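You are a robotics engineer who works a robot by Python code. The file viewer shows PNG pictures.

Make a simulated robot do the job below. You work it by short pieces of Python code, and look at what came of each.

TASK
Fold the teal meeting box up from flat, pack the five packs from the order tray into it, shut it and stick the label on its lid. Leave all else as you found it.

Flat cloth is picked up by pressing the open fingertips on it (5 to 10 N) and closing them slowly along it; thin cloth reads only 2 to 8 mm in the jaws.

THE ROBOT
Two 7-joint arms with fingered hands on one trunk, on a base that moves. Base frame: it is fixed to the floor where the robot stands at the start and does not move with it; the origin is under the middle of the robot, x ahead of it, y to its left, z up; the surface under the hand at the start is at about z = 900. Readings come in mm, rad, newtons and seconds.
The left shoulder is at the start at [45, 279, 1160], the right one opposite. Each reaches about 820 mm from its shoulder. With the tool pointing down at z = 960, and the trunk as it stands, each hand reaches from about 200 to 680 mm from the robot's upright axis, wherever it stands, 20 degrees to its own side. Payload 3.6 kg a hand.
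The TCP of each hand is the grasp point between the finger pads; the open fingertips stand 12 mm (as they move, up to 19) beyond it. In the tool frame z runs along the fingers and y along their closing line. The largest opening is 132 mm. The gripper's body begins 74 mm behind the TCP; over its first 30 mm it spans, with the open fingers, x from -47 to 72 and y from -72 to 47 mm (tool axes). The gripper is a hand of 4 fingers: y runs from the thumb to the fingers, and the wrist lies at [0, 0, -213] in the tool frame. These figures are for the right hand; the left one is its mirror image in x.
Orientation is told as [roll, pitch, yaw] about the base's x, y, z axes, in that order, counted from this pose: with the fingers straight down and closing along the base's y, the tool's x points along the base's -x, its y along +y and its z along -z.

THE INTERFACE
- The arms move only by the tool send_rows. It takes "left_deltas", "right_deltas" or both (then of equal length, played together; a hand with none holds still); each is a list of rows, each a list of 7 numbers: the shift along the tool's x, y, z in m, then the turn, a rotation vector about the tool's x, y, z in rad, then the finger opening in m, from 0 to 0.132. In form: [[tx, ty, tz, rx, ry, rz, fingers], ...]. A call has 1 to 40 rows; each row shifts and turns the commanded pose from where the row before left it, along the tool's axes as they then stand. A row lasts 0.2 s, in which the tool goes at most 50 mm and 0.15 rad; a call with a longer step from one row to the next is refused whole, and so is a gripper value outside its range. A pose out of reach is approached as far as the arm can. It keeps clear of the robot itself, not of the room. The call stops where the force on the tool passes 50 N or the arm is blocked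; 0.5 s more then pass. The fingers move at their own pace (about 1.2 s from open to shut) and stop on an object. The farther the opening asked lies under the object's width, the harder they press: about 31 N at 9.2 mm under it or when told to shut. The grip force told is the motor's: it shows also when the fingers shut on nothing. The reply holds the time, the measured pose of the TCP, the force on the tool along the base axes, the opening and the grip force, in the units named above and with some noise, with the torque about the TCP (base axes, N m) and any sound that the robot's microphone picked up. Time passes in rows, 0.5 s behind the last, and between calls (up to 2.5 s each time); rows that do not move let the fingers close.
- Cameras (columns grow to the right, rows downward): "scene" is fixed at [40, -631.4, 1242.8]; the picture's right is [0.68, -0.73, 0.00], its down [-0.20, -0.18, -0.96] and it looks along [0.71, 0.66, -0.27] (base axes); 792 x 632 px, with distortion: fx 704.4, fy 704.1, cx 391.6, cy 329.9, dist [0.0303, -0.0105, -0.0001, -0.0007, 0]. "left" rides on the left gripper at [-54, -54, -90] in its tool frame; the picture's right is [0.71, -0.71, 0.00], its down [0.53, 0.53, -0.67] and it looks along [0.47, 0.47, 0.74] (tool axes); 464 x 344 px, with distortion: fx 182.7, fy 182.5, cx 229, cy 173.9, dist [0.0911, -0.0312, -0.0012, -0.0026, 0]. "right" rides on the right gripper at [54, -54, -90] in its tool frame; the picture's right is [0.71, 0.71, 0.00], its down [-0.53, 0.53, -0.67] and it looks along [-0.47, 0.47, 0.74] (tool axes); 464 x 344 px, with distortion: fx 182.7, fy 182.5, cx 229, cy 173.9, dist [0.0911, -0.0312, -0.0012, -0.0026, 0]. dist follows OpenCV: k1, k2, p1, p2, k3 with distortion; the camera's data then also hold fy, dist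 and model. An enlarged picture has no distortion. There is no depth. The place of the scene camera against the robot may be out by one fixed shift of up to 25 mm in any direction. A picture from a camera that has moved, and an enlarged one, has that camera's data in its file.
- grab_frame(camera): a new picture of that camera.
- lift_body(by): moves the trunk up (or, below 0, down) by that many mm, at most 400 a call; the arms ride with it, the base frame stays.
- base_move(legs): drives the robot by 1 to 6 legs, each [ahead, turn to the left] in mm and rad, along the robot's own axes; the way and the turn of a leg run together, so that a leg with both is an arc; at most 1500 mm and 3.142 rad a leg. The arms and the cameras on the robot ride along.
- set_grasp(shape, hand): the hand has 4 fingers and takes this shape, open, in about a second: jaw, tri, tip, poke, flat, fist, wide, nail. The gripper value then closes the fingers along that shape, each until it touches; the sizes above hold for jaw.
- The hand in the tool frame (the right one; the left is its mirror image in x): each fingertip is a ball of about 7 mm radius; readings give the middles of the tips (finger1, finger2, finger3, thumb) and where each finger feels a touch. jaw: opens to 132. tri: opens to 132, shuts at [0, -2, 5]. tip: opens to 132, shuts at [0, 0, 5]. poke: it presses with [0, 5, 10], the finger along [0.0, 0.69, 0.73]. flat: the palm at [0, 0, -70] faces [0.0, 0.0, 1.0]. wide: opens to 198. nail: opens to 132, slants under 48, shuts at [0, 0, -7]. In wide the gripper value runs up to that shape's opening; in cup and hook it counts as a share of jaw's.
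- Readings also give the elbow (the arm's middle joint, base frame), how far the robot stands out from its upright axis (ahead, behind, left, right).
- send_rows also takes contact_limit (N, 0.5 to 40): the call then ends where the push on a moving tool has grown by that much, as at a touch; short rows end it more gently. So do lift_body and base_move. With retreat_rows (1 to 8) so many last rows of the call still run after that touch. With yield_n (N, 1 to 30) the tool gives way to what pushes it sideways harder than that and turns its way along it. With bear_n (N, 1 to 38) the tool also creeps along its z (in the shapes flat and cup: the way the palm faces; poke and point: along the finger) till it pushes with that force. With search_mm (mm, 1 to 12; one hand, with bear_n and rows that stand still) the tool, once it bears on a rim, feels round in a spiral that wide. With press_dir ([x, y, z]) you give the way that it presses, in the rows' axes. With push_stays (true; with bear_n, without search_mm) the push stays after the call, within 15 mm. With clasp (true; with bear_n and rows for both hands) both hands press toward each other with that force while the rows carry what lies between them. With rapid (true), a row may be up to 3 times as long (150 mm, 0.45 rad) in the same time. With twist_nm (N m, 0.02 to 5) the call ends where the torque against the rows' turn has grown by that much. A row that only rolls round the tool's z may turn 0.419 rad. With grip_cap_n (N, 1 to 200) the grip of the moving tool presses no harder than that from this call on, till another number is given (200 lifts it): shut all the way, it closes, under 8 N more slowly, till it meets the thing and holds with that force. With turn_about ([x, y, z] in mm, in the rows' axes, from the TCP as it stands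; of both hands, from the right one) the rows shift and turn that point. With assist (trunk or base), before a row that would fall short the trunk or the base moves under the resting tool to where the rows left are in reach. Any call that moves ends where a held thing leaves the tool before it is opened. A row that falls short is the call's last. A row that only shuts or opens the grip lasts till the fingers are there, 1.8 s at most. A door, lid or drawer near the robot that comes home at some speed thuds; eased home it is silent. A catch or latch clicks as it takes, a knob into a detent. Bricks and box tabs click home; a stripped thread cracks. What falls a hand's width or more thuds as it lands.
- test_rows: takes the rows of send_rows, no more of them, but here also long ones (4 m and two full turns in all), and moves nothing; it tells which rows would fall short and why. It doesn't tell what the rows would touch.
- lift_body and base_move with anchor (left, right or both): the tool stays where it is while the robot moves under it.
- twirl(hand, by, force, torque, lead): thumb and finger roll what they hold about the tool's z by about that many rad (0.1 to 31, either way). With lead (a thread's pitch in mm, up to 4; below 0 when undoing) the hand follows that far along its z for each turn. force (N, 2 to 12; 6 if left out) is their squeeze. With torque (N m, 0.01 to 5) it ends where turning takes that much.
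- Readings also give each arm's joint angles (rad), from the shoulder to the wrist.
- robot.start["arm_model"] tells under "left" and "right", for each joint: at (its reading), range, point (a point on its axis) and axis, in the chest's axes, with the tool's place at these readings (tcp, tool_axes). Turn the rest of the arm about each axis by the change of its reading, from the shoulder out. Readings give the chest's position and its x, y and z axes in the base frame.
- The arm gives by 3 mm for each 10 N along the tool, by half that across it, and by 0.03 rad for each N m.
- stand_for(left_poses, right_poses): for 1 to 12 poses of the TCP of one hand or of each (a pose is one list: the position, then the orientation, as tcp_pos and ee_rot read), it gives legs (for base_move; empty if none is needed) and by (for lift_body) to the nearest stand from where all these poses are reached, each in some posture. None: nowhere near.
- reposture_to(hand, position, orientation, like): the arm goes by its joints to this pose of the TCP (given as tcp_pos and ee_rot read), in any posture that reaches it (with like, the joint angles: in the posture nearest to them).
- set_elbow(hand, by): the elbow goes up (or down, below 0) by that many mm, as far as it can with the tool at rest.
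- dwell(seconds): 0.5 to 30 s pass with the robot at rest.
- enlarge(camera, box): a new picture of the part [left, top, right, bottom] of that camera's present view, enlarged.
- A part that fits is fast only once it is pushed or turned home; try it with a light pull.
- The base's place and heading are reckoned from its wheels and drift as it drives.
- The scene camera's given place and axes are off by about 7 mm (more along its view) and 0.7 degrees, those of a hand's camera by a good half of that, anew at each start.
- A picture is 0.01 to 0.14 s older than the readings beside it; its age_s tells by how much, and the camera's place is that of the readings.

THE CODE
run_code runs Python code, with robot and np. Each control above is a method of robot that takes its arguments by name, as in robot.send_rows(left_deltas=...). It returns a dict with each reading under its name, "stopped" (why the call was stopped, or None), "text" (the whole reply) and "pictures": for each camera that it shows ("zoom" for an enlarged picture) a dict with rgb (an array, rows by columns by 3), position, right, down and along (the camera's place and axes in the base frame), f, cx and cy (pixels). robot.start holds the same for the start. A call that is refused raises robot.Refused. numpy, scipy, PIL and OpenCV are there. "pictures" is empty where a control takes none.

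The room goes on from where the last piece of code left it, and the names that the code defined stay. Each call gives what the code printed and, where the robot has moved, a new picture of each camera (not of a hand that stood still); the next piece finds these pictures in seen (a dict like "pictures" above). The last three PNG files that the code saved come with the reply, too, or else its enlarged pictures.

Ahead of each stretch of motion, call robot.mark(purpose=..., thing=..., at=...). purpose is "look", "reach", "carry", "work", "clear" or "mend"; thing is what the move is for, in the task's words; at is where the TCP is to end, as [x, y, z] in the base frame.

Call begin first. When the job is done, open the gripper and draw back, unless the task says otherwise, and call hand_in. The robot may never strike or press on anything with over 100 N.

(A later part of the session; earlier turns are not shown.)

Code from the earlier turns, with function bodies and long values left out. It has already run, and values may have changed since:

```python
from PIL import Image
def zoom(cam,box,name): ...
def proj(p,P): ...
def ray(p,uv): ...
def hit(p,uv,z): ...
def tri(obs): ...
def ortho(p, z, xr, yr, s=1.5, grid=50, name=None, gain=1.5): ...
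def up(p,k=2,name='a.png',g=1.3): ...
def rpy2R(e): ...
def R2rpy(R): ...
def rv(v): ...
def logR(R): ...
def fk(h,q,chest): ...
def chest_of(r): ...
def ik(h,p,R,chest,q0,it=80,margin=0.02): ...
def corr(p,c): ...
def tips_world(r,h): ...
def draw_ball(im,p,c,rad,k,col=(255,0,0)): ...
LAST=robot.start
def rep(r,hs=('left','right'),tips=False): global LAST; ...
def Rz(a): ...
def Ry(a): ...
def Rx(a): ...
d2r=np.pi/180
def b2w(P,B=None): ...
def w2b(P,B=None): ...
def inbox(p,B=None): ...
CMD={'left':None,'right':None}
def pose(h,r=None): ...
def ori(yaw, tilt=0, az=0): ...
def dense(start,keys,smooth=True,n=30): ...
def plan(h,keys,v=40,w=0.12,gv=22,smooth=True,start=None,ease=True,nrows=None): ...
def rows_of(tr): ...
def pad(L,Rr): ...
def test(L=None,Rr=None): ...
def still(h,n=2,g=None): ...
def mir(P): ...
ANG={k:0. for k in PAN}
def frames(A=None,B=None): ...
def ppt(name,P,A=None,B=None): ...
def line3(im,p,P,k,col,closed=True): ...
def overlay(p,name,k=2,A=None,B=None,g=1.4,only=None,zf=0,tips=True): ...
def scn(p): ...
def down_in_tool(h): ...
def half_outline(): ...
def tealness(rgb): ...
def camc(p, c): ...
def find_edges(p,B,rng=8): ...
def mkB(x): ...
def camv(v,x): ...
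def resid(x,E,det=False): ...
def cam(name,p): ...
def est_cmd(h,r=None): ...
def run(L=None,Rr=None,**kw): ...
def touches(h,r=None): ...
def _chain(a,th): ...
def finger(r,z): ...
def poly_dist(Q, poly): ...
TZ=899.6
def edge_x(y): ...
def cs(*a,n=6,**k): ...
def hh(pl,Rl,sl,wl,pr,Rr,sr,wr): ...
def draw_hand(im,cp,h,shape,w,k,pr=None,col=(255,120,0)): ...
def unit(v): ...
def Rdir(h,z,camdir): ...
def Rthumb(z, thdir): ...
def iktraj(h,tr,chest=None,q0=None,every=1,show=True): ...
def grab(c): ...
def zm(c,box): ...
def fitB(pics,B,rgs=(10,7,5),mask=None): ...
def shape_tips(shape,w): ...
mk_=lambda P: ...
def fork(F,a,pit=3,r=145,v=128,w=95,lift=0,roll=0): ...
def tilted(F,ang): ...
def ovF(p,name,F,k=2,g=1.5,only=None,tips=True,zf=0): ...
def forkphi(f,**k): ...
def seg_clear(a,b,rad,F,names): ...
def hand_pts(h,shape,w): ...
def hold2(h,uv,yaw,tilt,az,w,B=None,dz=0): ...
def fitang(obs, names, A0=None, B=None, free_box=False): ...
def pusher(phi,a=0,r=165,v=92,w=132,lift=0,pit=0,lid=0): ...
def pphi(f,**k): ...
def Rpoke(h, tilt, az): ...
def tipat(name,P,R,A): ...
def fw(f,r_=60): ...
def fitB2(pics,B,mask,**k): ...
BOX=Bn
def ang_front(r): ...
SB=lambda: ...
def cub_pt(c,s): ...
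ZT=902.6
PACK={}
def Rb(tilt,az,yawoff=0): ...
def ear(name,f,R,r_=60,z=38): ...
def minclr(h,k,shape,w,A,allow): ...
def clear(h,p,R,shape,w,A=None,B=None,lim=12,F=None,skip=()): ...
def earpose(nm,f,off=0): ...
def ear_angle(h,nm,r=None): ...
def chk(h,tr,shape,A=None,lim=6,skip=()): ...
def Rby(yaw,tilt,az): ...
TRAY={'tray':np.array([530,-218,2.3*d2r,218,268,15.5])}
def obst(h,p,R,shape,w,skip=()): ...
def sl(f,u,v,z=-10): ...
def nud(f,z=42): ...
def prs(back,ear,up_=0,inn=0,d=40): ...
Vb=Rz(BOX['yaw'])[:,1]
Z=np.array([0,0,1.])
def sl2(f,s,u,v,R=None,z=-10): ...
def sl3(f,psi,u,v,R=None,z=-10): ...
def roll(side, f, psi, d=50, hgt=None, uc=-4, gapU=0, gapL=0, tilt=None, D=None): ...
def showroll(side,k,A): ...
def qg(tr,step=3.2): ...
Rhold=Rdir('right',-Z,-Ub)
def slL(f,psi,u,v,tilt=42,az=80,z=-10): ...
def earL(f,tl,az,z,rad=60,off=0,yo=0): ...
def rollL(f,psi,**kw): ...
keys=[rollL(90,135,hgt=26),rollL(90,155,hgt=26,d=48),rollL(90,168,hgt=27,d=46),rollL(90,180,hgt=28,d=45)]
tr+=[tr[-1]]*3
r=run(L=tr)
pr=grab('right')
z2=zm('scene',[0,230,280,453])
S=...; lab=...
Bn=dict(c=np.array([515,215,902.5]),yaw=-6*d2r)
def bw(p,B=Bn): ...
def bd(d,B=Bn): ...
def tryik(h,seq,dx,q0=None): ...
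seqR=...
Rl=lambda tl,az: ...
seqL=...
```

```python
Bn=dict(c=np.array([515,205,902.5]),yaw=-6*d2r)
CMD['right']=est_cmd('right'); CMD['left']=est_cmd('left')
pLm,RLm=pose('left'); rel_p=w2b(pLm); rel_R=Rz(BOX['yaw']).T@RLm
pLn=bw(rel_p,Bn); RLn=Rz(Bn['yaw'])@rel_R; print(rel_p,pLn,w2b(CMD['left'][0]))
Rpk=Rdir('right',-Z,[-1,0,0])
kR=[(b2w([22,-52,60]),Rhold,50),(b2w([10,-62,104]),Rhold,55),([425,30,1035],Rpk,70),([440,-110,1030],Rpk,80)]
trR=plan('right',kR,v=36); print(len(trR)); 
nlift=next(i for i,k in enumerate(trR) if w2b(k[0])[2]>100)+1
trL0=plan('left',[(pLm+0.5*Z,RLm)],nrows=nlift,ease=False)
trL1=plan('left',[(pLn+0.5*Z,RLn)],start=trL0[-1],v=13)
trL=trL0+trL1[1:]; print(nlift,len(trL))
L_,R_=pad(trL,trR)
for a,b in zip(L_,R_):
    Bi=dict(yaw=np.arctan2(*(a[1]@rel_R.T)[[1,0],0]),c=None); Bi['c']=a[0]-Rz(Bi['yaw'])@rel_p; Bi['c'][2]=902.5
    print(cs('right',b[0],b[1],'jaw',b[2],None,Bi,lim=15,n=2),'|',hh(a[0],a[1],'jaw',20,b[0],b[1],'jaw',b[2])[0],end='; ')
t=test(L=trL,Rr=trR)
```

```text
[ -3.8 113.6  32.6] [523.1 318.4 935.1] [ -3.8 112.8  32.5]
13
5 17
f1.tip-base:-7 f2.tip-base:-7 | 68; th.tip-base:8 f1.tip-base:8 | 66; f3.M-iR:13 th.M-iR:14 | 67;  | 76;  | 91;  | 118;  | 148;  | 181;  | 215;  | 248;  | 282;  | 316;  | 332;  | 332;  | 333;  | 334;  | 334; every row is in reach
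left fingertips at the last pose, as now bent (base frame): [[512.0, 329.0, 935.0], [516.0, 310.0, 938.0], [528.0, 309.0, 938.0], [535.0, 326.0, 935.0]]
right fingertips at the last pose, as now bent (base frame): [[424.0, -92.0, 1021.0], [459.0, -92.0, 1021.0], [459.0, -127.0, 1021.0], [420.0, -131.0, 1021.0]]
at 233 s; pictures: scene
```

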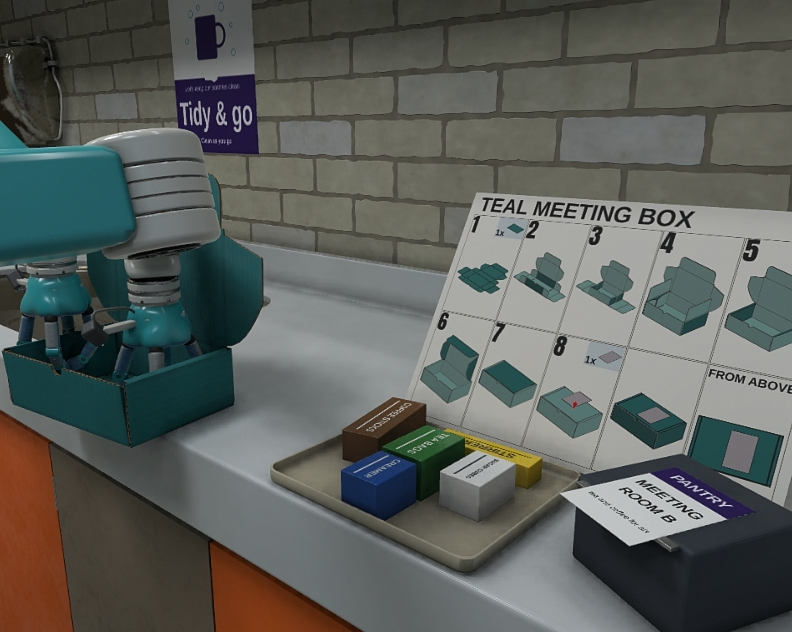

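```python
robot.mark(purpose='carry',thing='meeting box (back onto the counter)',at=list(pLn))
r=run(L=trL,Rr=trR)
BOX_old=dict(BOX); BOX.update(Bn); by=np.degrees(BOX['yaw']); Ub,Vb=Rz(BOX['yaw'])[:,0],Rz(BOX['yaw'])[:,1]
z2=zm('scene',[20,150,380,438]); overlay(z2,'a.png',k=1,g=1.5,B=SB())
pl=grab('left'); overlay(pl,'b.png',k=2)
print(w2b(tips_world(LAST,'left')))
```

```text
t 237.1 stopped: None
  left [523.7 316.8 936. ] [ -0.1  -0.4 128.8] F [-1.4  0.1  3.9] T [0.02, 0.07, -0.02] w 30.3 g 23.8 q [1.83, 0.49, -1.91, 1.16, -1.05, 1.18, 1.54]
  right [ 440.4 -109.7 1025.6] [ -0.6   0.1 -44.9] F [0.  1.1 0. ] T [0.0, 0.03, 0.02] w 78.8 g 0.2 q [1.59, 1.3, -1.42, 1.75, 1.81, -1.52, -0.02]
   | left_touch: [[-13.7, 3.7, 5.5], [-2.8, 6.3, 4.3], [5.3, -2.8, 4.2], [3.1, -13.3, 1.6]]
   | left joints allow a turn about the tool's z of: [4.538, -1.745]
   | right joints allow a turn about the tool's z of: [2.967, -2.967]
   err left [ 0.6 -1.6  0.4] [-0.1  0.2 -0.1]
   err right [ 0.4  0.3 -4.4] [-0.4  0.5  0.1]
[[-15.2 123.2  31.6]
 [-10.1 105.8  34.4]
 [  2.9 105.8  34.4]
 [  7.3 122.1  31.7]]
at 237 s; pictures: scene, right, left, a.png, b.png
```

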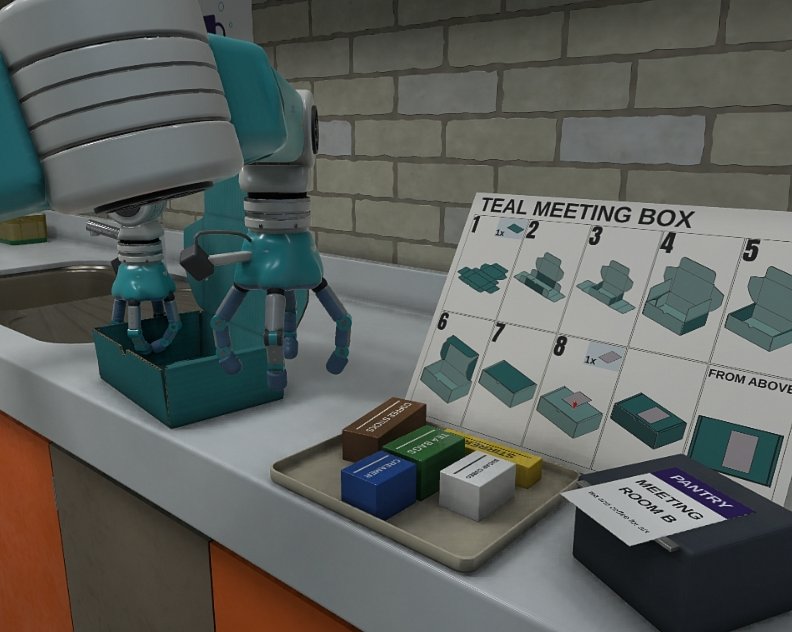

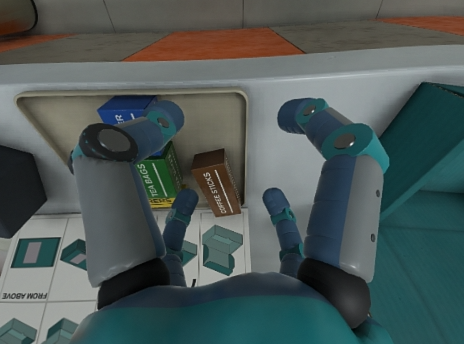

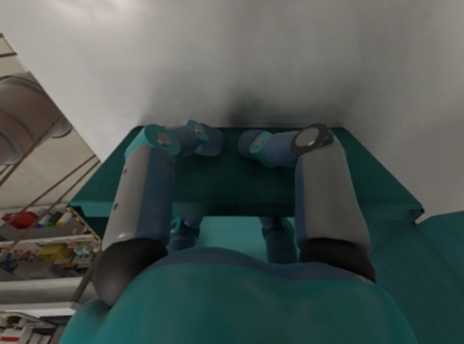

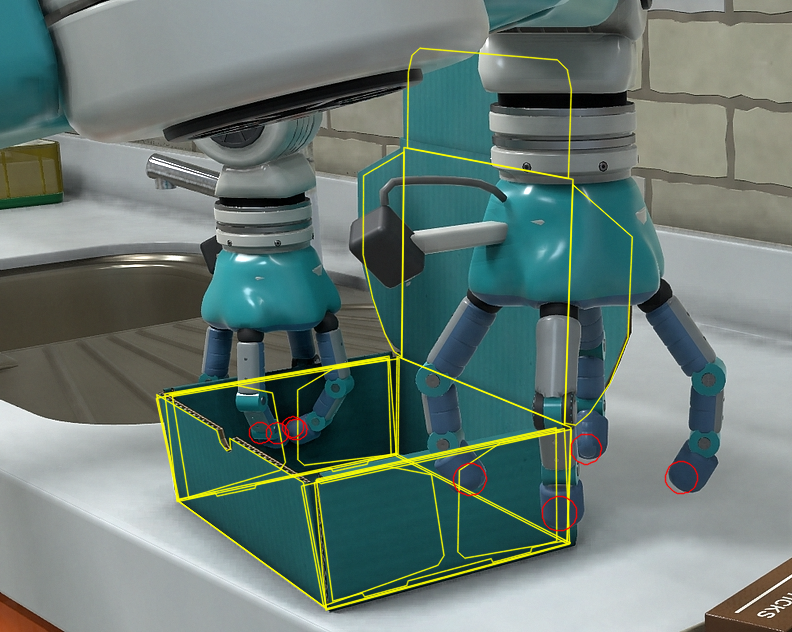

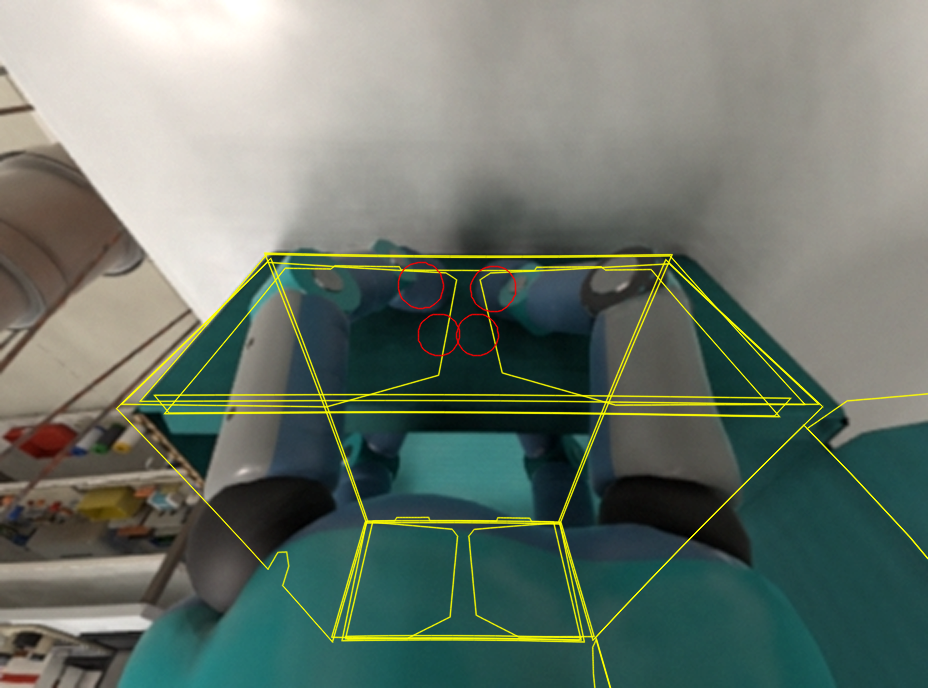

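```python
PR0=grab('right')
CMD['left']=est_cmd('left'); p0,R0_=CMD['left']; pm=pose('left')[0]
robot.mark(purpose='clear',thing='meeting box',at=list(pm))
tr=[(p0,R0_,9)]+[(pm,R0_,g) for g in [15,21,28,36,46]]
r=run(L=tr)
z2=zm('scene',[80,290,220,402]); up(z2,1,'a.png',2.0)
pl=grab('left'); up(pl,2,'b.png',1.8)
```

```text
t 240.0 stopped: None
  left [522.2 316.6 935.9] [ -0.1  -0.4 128.9] F [-0.6  0.2  0.3] T [-0.02, 0.0, 0.0] w 46.5 g 0.0 q [1.84, 0.49, -1.91, 1.18, -1.05, 1.18, 1.55]
   | left joints allow a turn about the tool's z of: [4.538, -1.745]
   | heard: click, click, click, click
   err left [-1.5 -0.2 -0.1] [0.  0.1 0.1]
at 240 s; pictures: scene, left, a.png, b.png
```

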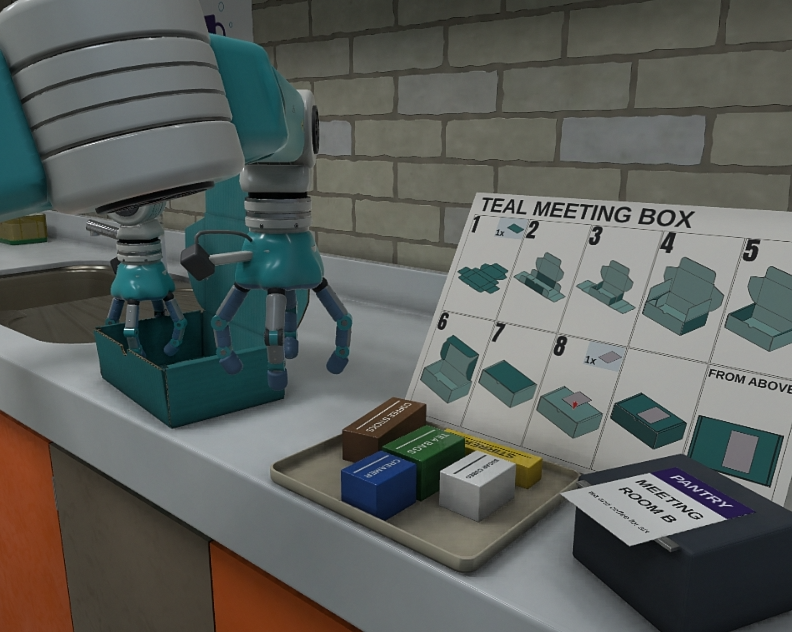

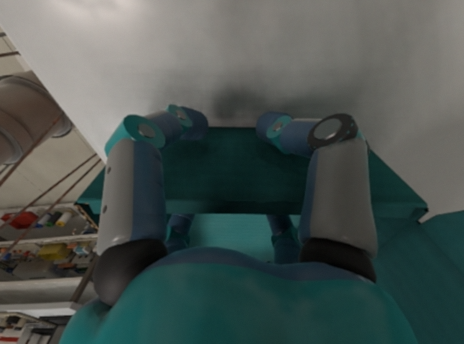

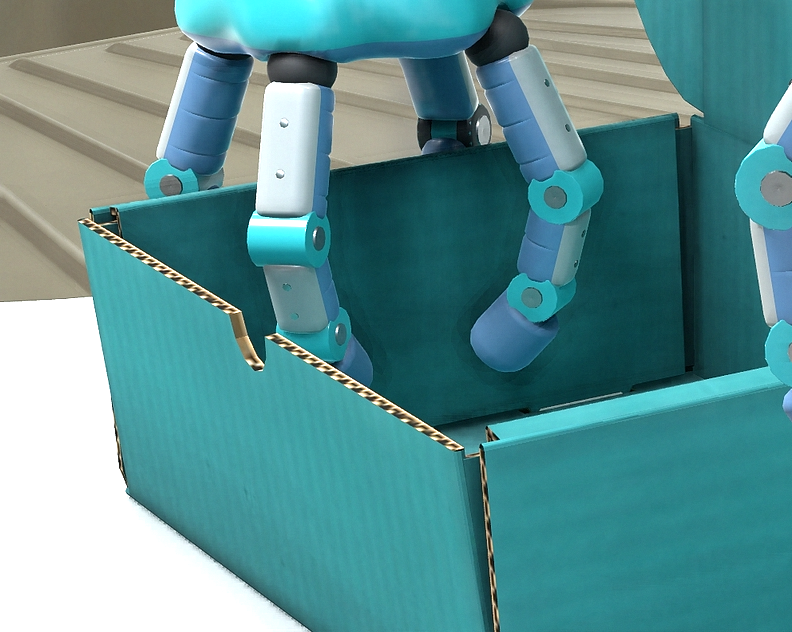

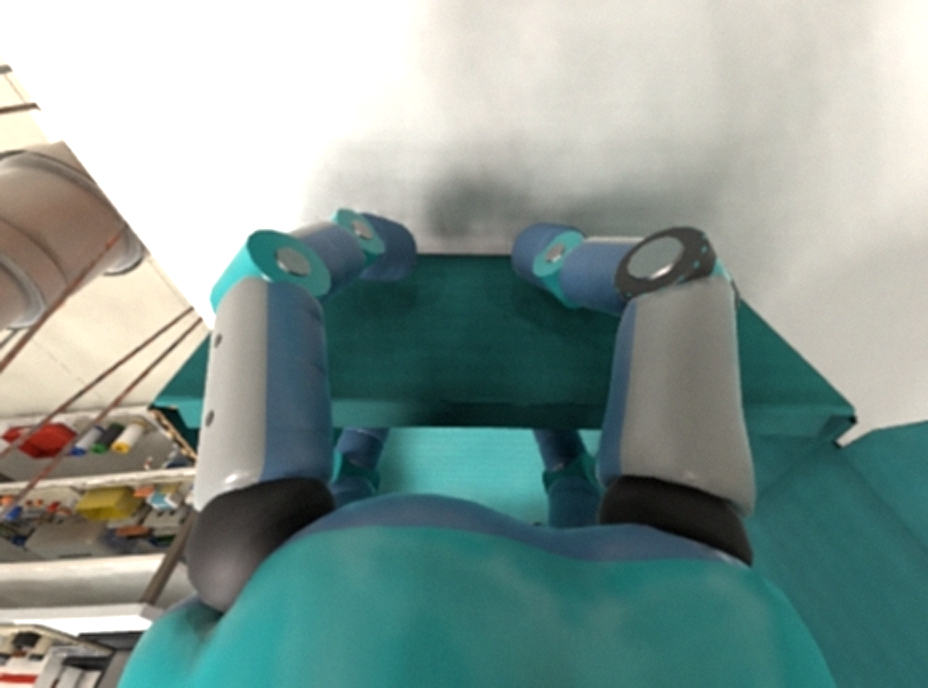

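```python
pL,RL_=CMD['left']
kL=[(b2w([-4,114,70]),RL_,48),(b2w([-8,128,100]),Rby(138,8,90),48),(b2w([-45,232,125]),Rb(48,88),40)]
trL=plan('left',kL,v=30); chk('left',trL,'jaw',lim=8); t=test(L=trL); iktraj('left',trL,every=4)
if 'every row is in reach' in t['text']:
    robot.mark(purpose='clear',thing='meeting box',at=list(kL[-1][0]))
    r=run(L=trL)
    PS0=grab('scene'); PR0=grab('right')
    z2=zm('scene',[80,290,300,466]); overlay(z2,'a.png',k=1,g=1.8,B=SB())
    up(PR0,2,'b.png',1.3)
```

```text
rows 12 0:th.tip-oL 7; 1:th.tip-oL 8; 2:f3.tip-iL 8
every row is in reach
left fingertips at the last pose, as now bent (base frame): [[466.0, 440.0, 1026.0], [491.0, 416.0, 1048.0], [523.0, 432.0, 1026.0], [497.0, 456.0, 1004.0]]
0 [1.83, 0.49, -1.91, 1.16, -1.05, 1.18, 1.55] el [ 328.  505. 1248.] err 0 0.00
4 [1.86, 0.71, -1.8, 1.26, -0.9, 1.2, 1.53] el [ 312.  569. 1277.] err 0 0.00
8 [1.73, 0.94, -1.72, 1.3, -0.66, 1.19, 1.59] el [ 290.  644. 1256.] err 0 0.00
12 [1.58, 1.14, -1.65, 1.36, -0.43, 1.16, 1.62] el [ 254.  703. 1231.] err 0 0.00
t 242.8 stopped: None
  left [ 494.4  440.  1028.9] [ 47.8   0.1 172. ] F [ 0.5 -0.6 -0.3] T [-0.05, 0.01, -0.01] w 39.2 g 0.0 q [1.59, 1.16, -1.64, 1.38, -0.44, 1.16, 1.64]
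   | left joints allow a turn about the tool's z of: [5.061, -1.745]
   err left [-0.1 -0.4  1.4] [ 0.1 -0.1  0. ]
at 243 s; pictures: scene, left, a.png, b.png
```

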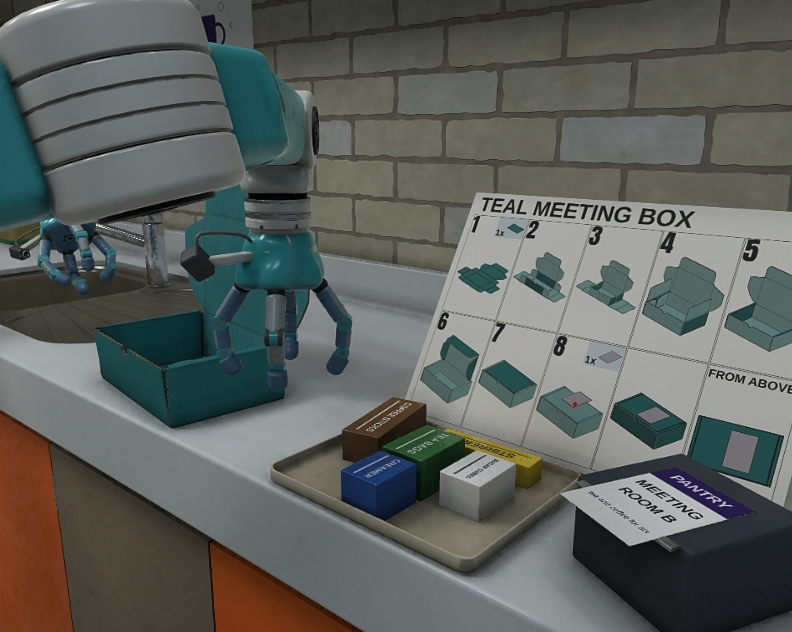

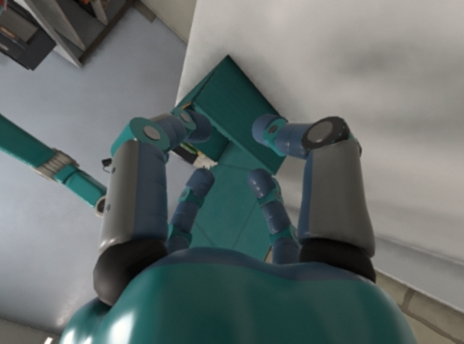

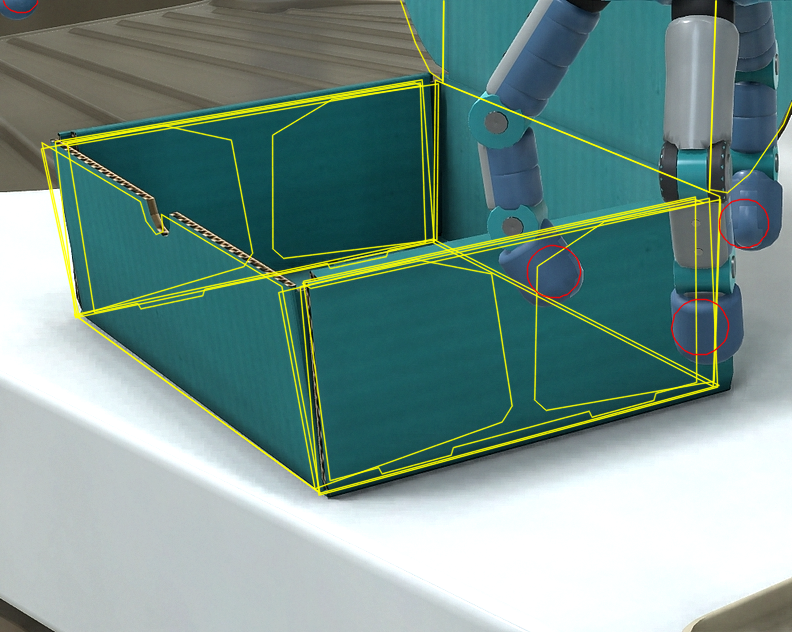

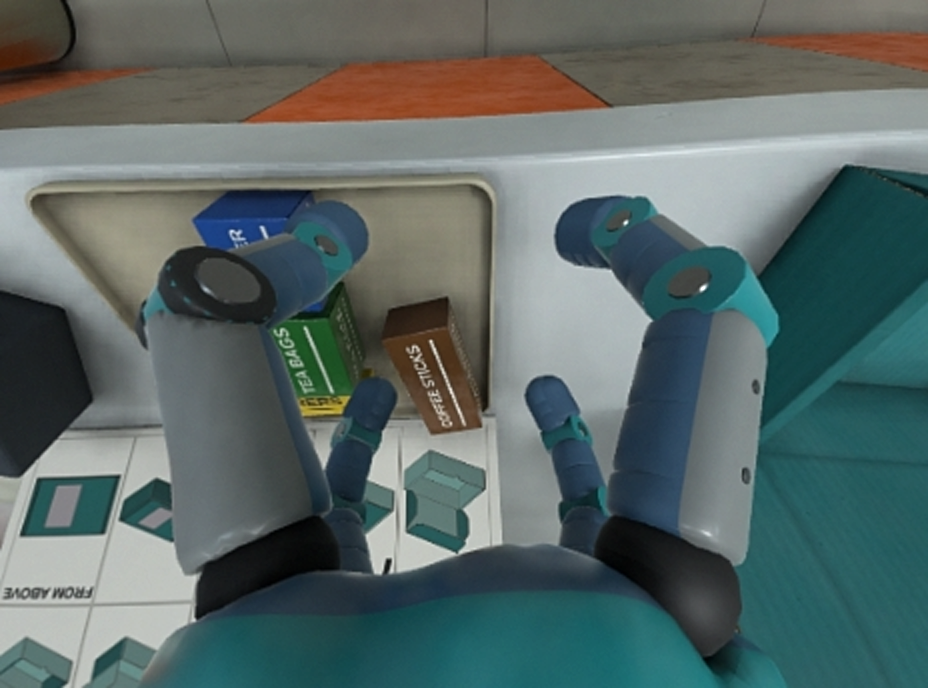

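```python
robot.mark(purpose='reach',thing='coffee sticks pack',at=[545,-110,1026])
r=robot.base_move(legs=[[105,0]]); rep(r); print(r['robot x, y, heading'],r['chest position'])
for h in('left','right'): CMD[h]=est_cmd(h)
PS1=grab('scene'); PR1=grab('right')
def cub(c): 
    S=np.array([[sx,sy,sz] for sz in(0,1) for sx,sy in((-1,-1),(1,-1),(1,1),(-1,1))],float)*[c[3]/2,c[4]/2,c[5]]
    return S@Rz(c[2]).T+[c[0],c[1],ZT if len(c)<7 else c[6]]
def drawcub(im,p,c,k,col=(255,255,0)):
    V=cub(c); line3(im,p,V[:4],k,col); line3(im,p,V[4:],k,col)
    for i in range(4): line3(im,p,V[[i,i+4]],k,col)
def ovP(p,name,k=2,g=1.3,P=None,box=False):
    im=overlay(p,name,k=k,g=g,only=None if box else [])
    for n,c in (P or PACK).items(): drawcub(im,p,c,k)
    Image.fromarray(im).save(name)
ovP(PR1,'a.png',box=True); ovP(PR0,'b.png',box=True)
z2=zm('scene',[320,370,560,561]); ovP(z2,'c.png',k=1)
```

```text
t 244.6 stopped: None
  left [ 601.2  437.3 1029.2] [ 47.6   0.2 171.8] F [-0.3  0.1  0.7] T [0.02, 0.02, -0.04] w 39.2 g 0.1 q [1.59, 1.16, -1.64, 1.38, -0.44, 1.16, 1.64]
  right [ 548.2 -110.5 1026.2] [ -0.5  -0.1 -44.9] F [-0.3  0.   0.2] T [-0.04, -0.03, -0.01] w 78.8 g 0.0 q [1.6, 1.3, -1.4, 1.75, 1.82, -1.54, -0.02]
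[83.6, 223.8, -0.007] [90.6, 222.1, 1148.9]
at 245 s; pictures: scene, right, left, a.png, b.png, c.png
```

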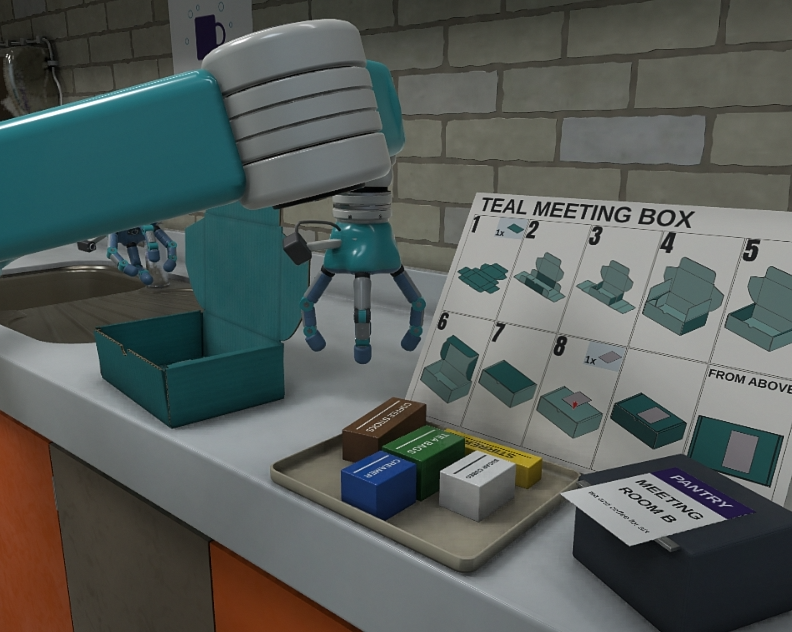

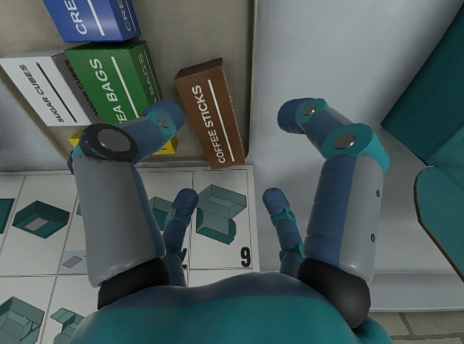

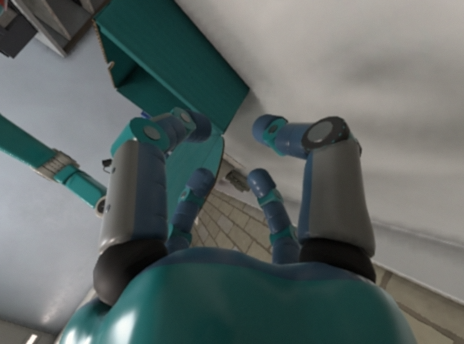

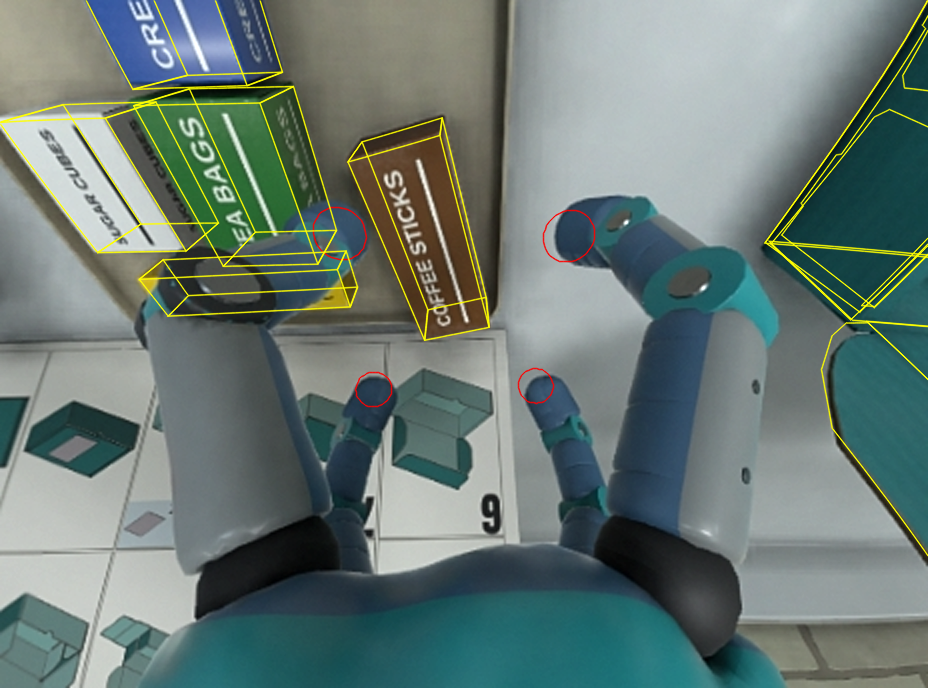

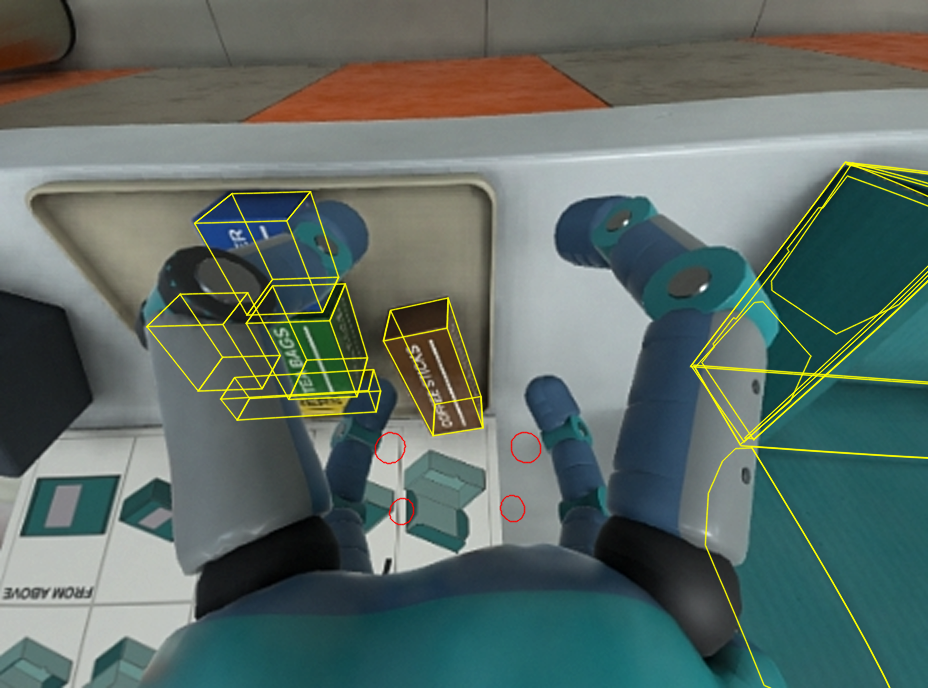

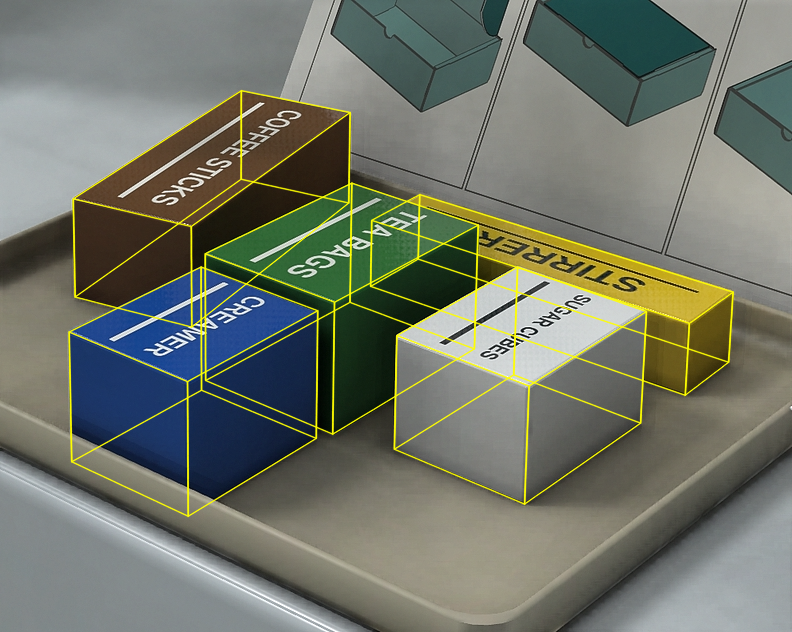

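```python
za=zm('right',[0,0,260,193]); ovP(za,'a.png',k=2,g=1.3)
zb=zm('scene',[80,290,300,466]); up(zb,1,'b.png',1.9)
zc=zm('right',[360,60,464,220]); overlay(zc,'c.png',k=2,g=1.6); print(zc['rgb'].shape)
```

```text
(348, 464, 3)
at 245 s; pictures: a.png, b.png, c.png
```

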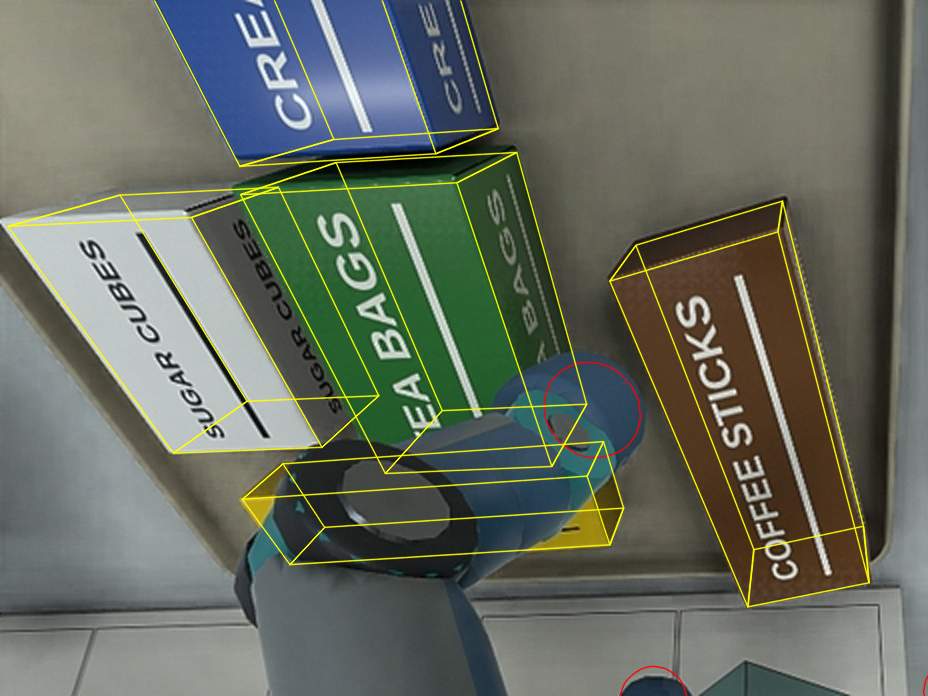

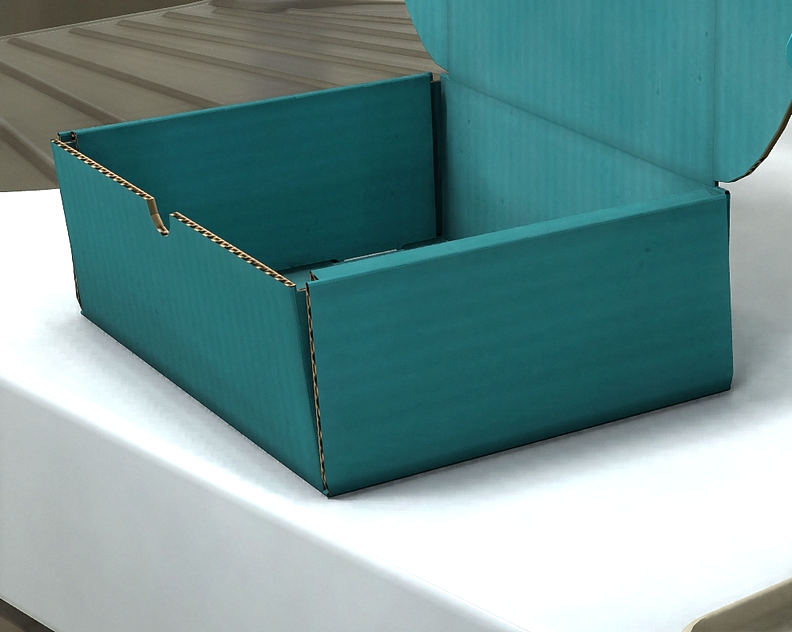

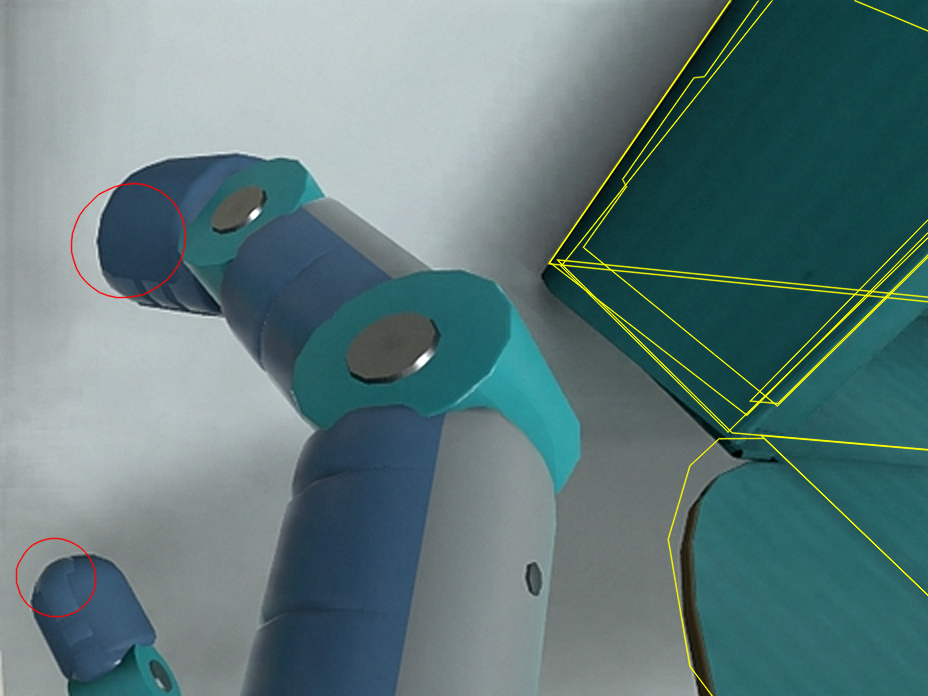

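```python
obs=[(zb,1,'base',(-76.9,-118,-2.5),(328,497)),(zb,1,'base',(76.9,-118,-2.5),(732,389)),(zb,1,'front',(-150.7,114.3,-3),(52,141)),(zb,1,'front',(-150.7,-114.3,-1.5),(294,284)),
(zb,1,'base',(-78,116,-2.5),(81,312)),(zb,1,'oR',(-76.9,-189.6,-3),(306,283)),(zb,1,'back',(149.2,-114.3,-3),(730,194)),(zb,1,'lid',(150.2,-107.2,0),(717,181)),(zb,1,'lid',(150.2,107.2,0),(447,72))]
a,b=fitang(obs,['front','back','oR'],B=SB(),free_box=True)
obsr=[(zc,2,'base',(76.9,-118,-2.5),(543,277)),(zc,2,'back',(149.2,-114.3,-3),(733,457)),(zc,2,'lid',(150.2,-107.2,0),(775,460))]
for p,k,n,P,uv in obsr:
    F=frames(a,b); print((proj(p,F[n][0]@np.array(P)+F[n][1])+.5)*k-.5-uv)
```

```text
{'front': np.float64(87.0), 'back': np.float64(85.5), 'oR': np.float64(93.5)} (array([519.6, 205. , 902.5]), np.float64(-6.17)) res [ 2. -1. -5. -1. -1. -2. -0. -3.  1.  5.  1. -2.  2. -2. -3.  5.  2.  6.]
[-12.1  -4.6]
[-23.   -2.9]
[-22.5  -9.8]
at 245 s; pictures: none, as the robot has not moved
```

```python
BOX.update(c=np.array([519,207.,902.5]),yaw=-6.2*d2r); by=np.degrees(BOX['yaw']); Ub,Vb=Rz(BOX['yaw'])[:,0],Rz(BOX['yaw'])[:,1]
ANG.update(front=87,back=85.5,oR=91,oL=91)
DIM={n:(max(c[3],c[4]),min(c[3],c[4]),c[5]) for n,c in PACK.items()}
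GW={n:2*np.sqrt(2)*(d[1]/2+7)-14 for n,d in DIM.items()}; print(GW)
def fsph(g):
    S,lab=hand_pts('right','jaw',g); m=[l!='cam' and l not in('neck','wrist') for l in lab]; return S[m]
R45=Rdir('right',-Z,[-1,0,0])
FS={n:fsph(GW[n]+8) for n in DIM}
def hand_in_box(n,u,v,tu,tv,z0=0):
    R=rv(np.array([-tv,tu,0])*d2r)@R45   # wrist leans to +u by tu, +v by tv
    tipc=np.array([u,v,z0+DIM[n][2]-11-(0 if n!='stirrers' else -1)]); S=FS[n]
    return (S[:,:3]-[0,0,5])@R.T+tipc,S[:,3]
def wallclr(W,r):
    out=[]
    for dz in (0,12,24,36):
        z=W[:,2]+dz; up_=np.maximum(z-73.5,0)
        dside=108.7-0.02*np.minimum(z,73)-np.abs(W[:,1]); dfr=W[:,0]+75.4+np.minimum(z,73)*0.05; dbk=75.4+z*0.075-W[:,0]
        f=lambda d: np.where(up_>0,np.hypot(np.maximum(d,0),up_),d)
        out.append(min((f(dside)-r).min(),(f(dfr)-r).min(),(dbk-r).min()))
    return min(out)
def boxd(W,r,c,half): 
    q=np.abs(W-c)-half; return (np.linalg.norm(np.maximum(q,0),axis=1)+np.minimum(q.max(1),0)-r).min()
def evalL(x,order,rot,verbose=False):
    placed=[]; cl=[]; tl=0
    for i,n in enumerate(order):
        u,v,tu,tv=x[4*i:4*i+4]; L,Wd,H=DIM[n]; half=np.array([L/2,Wd/2,H/2] if not rot[i] else [Wd/2,L/2,H/2]); c=np.array([u,v,H/2])
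        W,r=hand_in_box(n,u,v,tu,tv); a=[wallclr(W,r),108.7-abs(v)-half[1]-7,u-half[0]+75.4-12,75.4-u-half[0]-1]
        for c2,h2 in placed:
            a.append(boxd(W,r,c2,h2)); a.append((np.abs(c-c2)-half-h2)[:2].max()-1)
        placed.append((c,half)); cl+=a; tl+=tu*tu+tv*tv
        if verbose: print(n,rot[i],np.round([u,v,tu,tv],1),np.round(a,1))
    cl=np.array(cl); return -np.log(np.exp(-cl/1.0).sum())-0.002*tl,cl.min()
from scipy.optimize import minimize
import itertools,time
rng=np.random.default_rng(0); best=[]; t0=time.time()
order=['coffee','tea','creamer','sugar']
inits=[((1,1,1,1),[(30,38),(30,-57),(-33,35),(-33,-35)]),((1,1,1,1),[(-32,38),(-30,-57),(33,35),(33,-35)]),((0,0,0,0),[(8,64),(5,-64),(-25,0),(35,0)]),((0,0,1,1),[(8,62),(5,-62),(-32,0),(32,0)]),
((0,1,1,0),[(8,62),(32,-15),(-33,-10),(0,-65)]),((1,1,1,1),[(30,38),(-30,-55),(32,-52),(-33,45)]),((0,1,1,1),[(8,62),(30,-50),(-33,-60),(-33,0)])]
for rot,P in inits:
    x0=np.array([[p[0],p[1],0,0] for p in P],float).ravel()
    s=minimize(lambda x:-evalL(x,order,rot)[0],x0,method='L-BFGS-B',bounds=[(-60,60),(-90,90),(-10,10),(-10,10)]*4,options=dict(maxiter=40,eps=0.05))
    print(rot,np.round(evalL(s.x,order,rot),1),s.x.round().reshape(-1,4).tolist(),round(time.time()-t0)); best.append((evalL(s.x,order,rot)[0],rot,s.x))
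```

```text
{'coffee': np.float64(67.73905400758561), 'tea': np.float64(75.15697065235773), 'creamer': np.float64(67.93033206934753), 'sugar': np.float64(68.82935664577116), 'stirrers': np.float64(44.04642562165002)}
(1, 1, 1, 1) [-4.9 -3.5] [[35.0, 38.0, -7.0, -0.0], [36.0, -57.0, -10.0, -0.0], [-31.0, 35.0, 2.0, -0.0], [-33.0, -35.0, 2.0, 3.0]] 2
(1, 1, 1, 1) [-4.9 -3.4] [[-34.0, 38.0, 8.0, -0.0], [-35.0, -57.0, 10.0, -0.0], [31.0, 35.0, -0.0, -0.0], [34.0, -35.0, -2.0, 2.0]] 3
(0, 0, 0, 0) [-5.6 -3.8] [[8.0, 66.0, -0.0, -10.0], [5.0, -65.0, 0.0, 10.0], [-27.0, 3.0, -4.0, 2.0], [30.0, 3.0, 1.0, 0.0]] 4
(0, 0, 1, 1) [-5.6 -3.8] [[8.0, 66.0, -0.0, -10.0], [5.0, -65.0, 0.0, 10.0], [-28.0, 2.0, -2.0, 4.0], [31.0, 3.0, 1.0, -0.0]] 5
(0, 1, 1, 0) [-10.4  -9.3] [[8.0, 64.0, 0.0, -1.0], [32.0, 7.0, 1.0, -1.0], [-33.0, 6.0, 0.0, 0.0], [0.0, -57.0, -8.0, -10.0]] 7
(1, 1, 1, 1) [-4.2 -2.3] [[36.0, 39.0, -10.0, -0.0], [-33.0, -55.0, 8.0, -2.0], [35.0, -55.0, -6.0, 0.0], [-30.0, 45.0, -0.0, -0.0]] 8
(0, 1, 1, 1) [-5.4 -3.8] [[8.0, 62.0, -0.0, -4.0], [37.0, -50.0, -10.0, -0.0], [-31.0, -59.0, -1.0, -2.0], [-31.0, -3.0, -1.0, -1.0]] 9
at 245 s; pictures: none, as the robot has not moved
```

```python
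FS={n:fsph(GW[n]+6) for n in DIM}
def hand_in_box(n,u,v,tu,tv,z0=0,dmin=7.5):
    R=rv(np.array([-tv,tu,0])*d2r)@R45; half=DIM[n][1]/2+7
    dep=dmin+half*(abs(tu)+abs(tv))*d2r
    tipc=np.array([u,v,z0+DIM[n][2]-dep]); S=FS[n]
    return (S[:,:3]-[0,0,5])@R.T+tipc,S[:,3]
def evalL(x,order,rot,verbose=False):
    placed=[]; cl=[]; tl=0
    for i,n in enumerate(order):
        u,v,tu,tv=x[4*i:4*i+4]; L,Wd,H=DIM[n]; half=np.array([L/2,Wd/2,H/2] if not rot[i] else [Wd/2,L/2,H/2]); c=np.array([u,v,H/2])
        W,r=hand_in_box(n,u,v,tu,tv,z0=3); a=[wallclr(W,r),108.7-abs(v)-half[1]-7,u-half[0]+75.4-10,75.4-u-half[0]-1]
        for c2,h2 in placed:
            a.append(boxd(W,r,c2,h2)); a.append((np.abs(c-c2)-half-h2)[:2].max()-1)
        placed.append((c,half)); cl+=a; tl+=tu*tu+tv*tv
        if verbose: print(n,rot[i],np.round([u,v,tu,tv],1),np.round(a,1))
    cl=np.array(cl); return -np.log(np.exp(-cl/1.0).sum())-0.001*tl,cl.min()
best=[]; t0=time.time()
for order in (['coffee','tea','creamer','sugar'],['coffee','tea','sugar','creamer']):
  for rot,P in inits+[((1,1,1,1),[(30,-38),(-30,55),(32,52),(-33,-45)]),((1,1,1,1),[(-30,38),(30,-55),(-32,-52),(33,45)])]:
    x0=np.array([[p[0],p[1],0,0] for p in P],float).ravel()
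    s=minimize(lambda x:-evalL(x,order,rot)[0],x0,method='L-BFGS-B',bounds=[(-60,60),(-90,90),(-14,14),(-14,14)]*4,options=dict(maxiter=40,eps=0.05))
    best.append((evalL(s.x,order,rot)[0],rot,s.x,order))
best.sort(key=lambda b:-b[0])
for b in best[:4]: print(round(b[0],1)); evalL(b[2],b[3],b[1],True)
```

```text
-2.6
coffee 1 [-33.8  38.3  10.8  -0. ] [ 0.3  7.9  9.7 86.3]
tea 1 [-34.9 -57.1  14.   -0. ] [-1.   9.6  6.  84.8  4.5  3.9]
sugar 1 [30.4 35.1 -0.  -0. ] [ 0.3 37.  73.5 21.7  0.1 19.  10.5 26.6]
creamer 1 [ 32.4 -35.1  -0.5  -0. ] [-0.9 39.1 75.9 20.   4.1 21.4 -0.9 19.8  4.7 12. ]
-2.8
coffee 1 [34.9 38.5 -9.8 -0. ] [-0.   7.7 78.4 17.6]
tea 1 [ 36.2 -57.2 -14.   -0.1] [-1.   9.5 77.1 13.6  4.5  4.2]
sugar 1 [-28.9  35.1  -0.   -0. ] [-0.1 37.  14.2 81.  -0.2 18.6 10.6 26.7]
creamer 1 [-31.2 -35.1   1.2   0. ] [-1.  39.  12.2 83.6  3.6 21.2 -1.1 19.9  4.4 12.1]
-2.9
coffee 1 [-35.8  39.3  14.   -0. ] [-0.5  6.9  7.7 88.3]
tea 1 [ 36.1 -54.6 -13.2  -0.1] [-1.2 12.1 76.9 13.8 -0.6 24.4]
creamer 1 [-31.6 -54.6   2.5  -0.1] [-0.7 19.5 11.8 84.1  2.   9.9 -0.9 20.2]
sugar 1 [30.  45.  -0.5 -0. ] [ 1.  27.1 73.1 22.2  0.9 20.5 19.3 34.  25.3 41.5]
-3.1
coffee 1 [ 36.7  39.5 -13.7  -0. ] [-0.4  6.7 80.2 15.8]
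tea 1 [-33.6 -54.3   9.   -0. ] [-1.6 12.4  7.3 83.5 -0.2 22.9]
creamer 1 [ 33.7 -54.3  -2.7  -0. ] [-1.3 19.8 77.2 18.7  2.6  9.8 -1.3 19.9]
sugar 1 [-29.9  45.    2.4  -0. ] [ 0.5 27.1 13.2 82.   0.6 21.4 19.7 33.7 24.4 41.2]
at 245 s; pictures: none, as the robot has not moved
```

```python
for n in PACK: PACK[n][0]-=1.0
def pickpose(n,dep=9,dz=0,off=(0,0)):
    c=PACK[n]; R=Rz(c[2])@R45; return (np.array([c[0]+off[0],c[1]+off[1],ZT+c[5]-dep+5+dz]),R)
kp=pickpose('coffee',10); g0=GW['coffee']+16
tr=plan('right',[(kp[0]+45*Z,kp[1],g0),(kp[0],kp[1],g0)],v=22)
print([obst('right',k[0],k[1],'jaw',k[2]) for k in tr[-3:]],obst('right',kp[0],kp[1],'jaw',g0,skip=('coffee',)))
robot.mark(purpose='reach',thing='coffee sticks pack',at=list(kp[0]))
r=run(Rr=tr)
pr=grab('right'); ovP(pr,'a.png')
z2=zm('scene',[290,340,470,484]); ovP(z2,'b.png',k=1)
```

```text
[(16, 'th.tip', 'tea'), (5, 'th.D', 'tea'), (2, 'f1.tip', 'tray')] (2, 'f1.tip', 'tray')
t 246.1 stopped: None
  right [ 565.2 -123.6  932.6] [ -0.1   0.4 -30.9] F [-0.7  0.1 -0.1] T [-0.01, -0.02, -0.02] w 82.4 g 0.0 q [1.41, 1.24, -1.43, 1.68, 1.69, -1.37, -0.31]
   | right joints allow a turn about the tool's z of: [3.316, -2.618]
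   err right [-2.4  1.2  0.6] [ 0.2  0.4 -0.2]
at 246 s; pictures: scene, right, a.png, b.png
```

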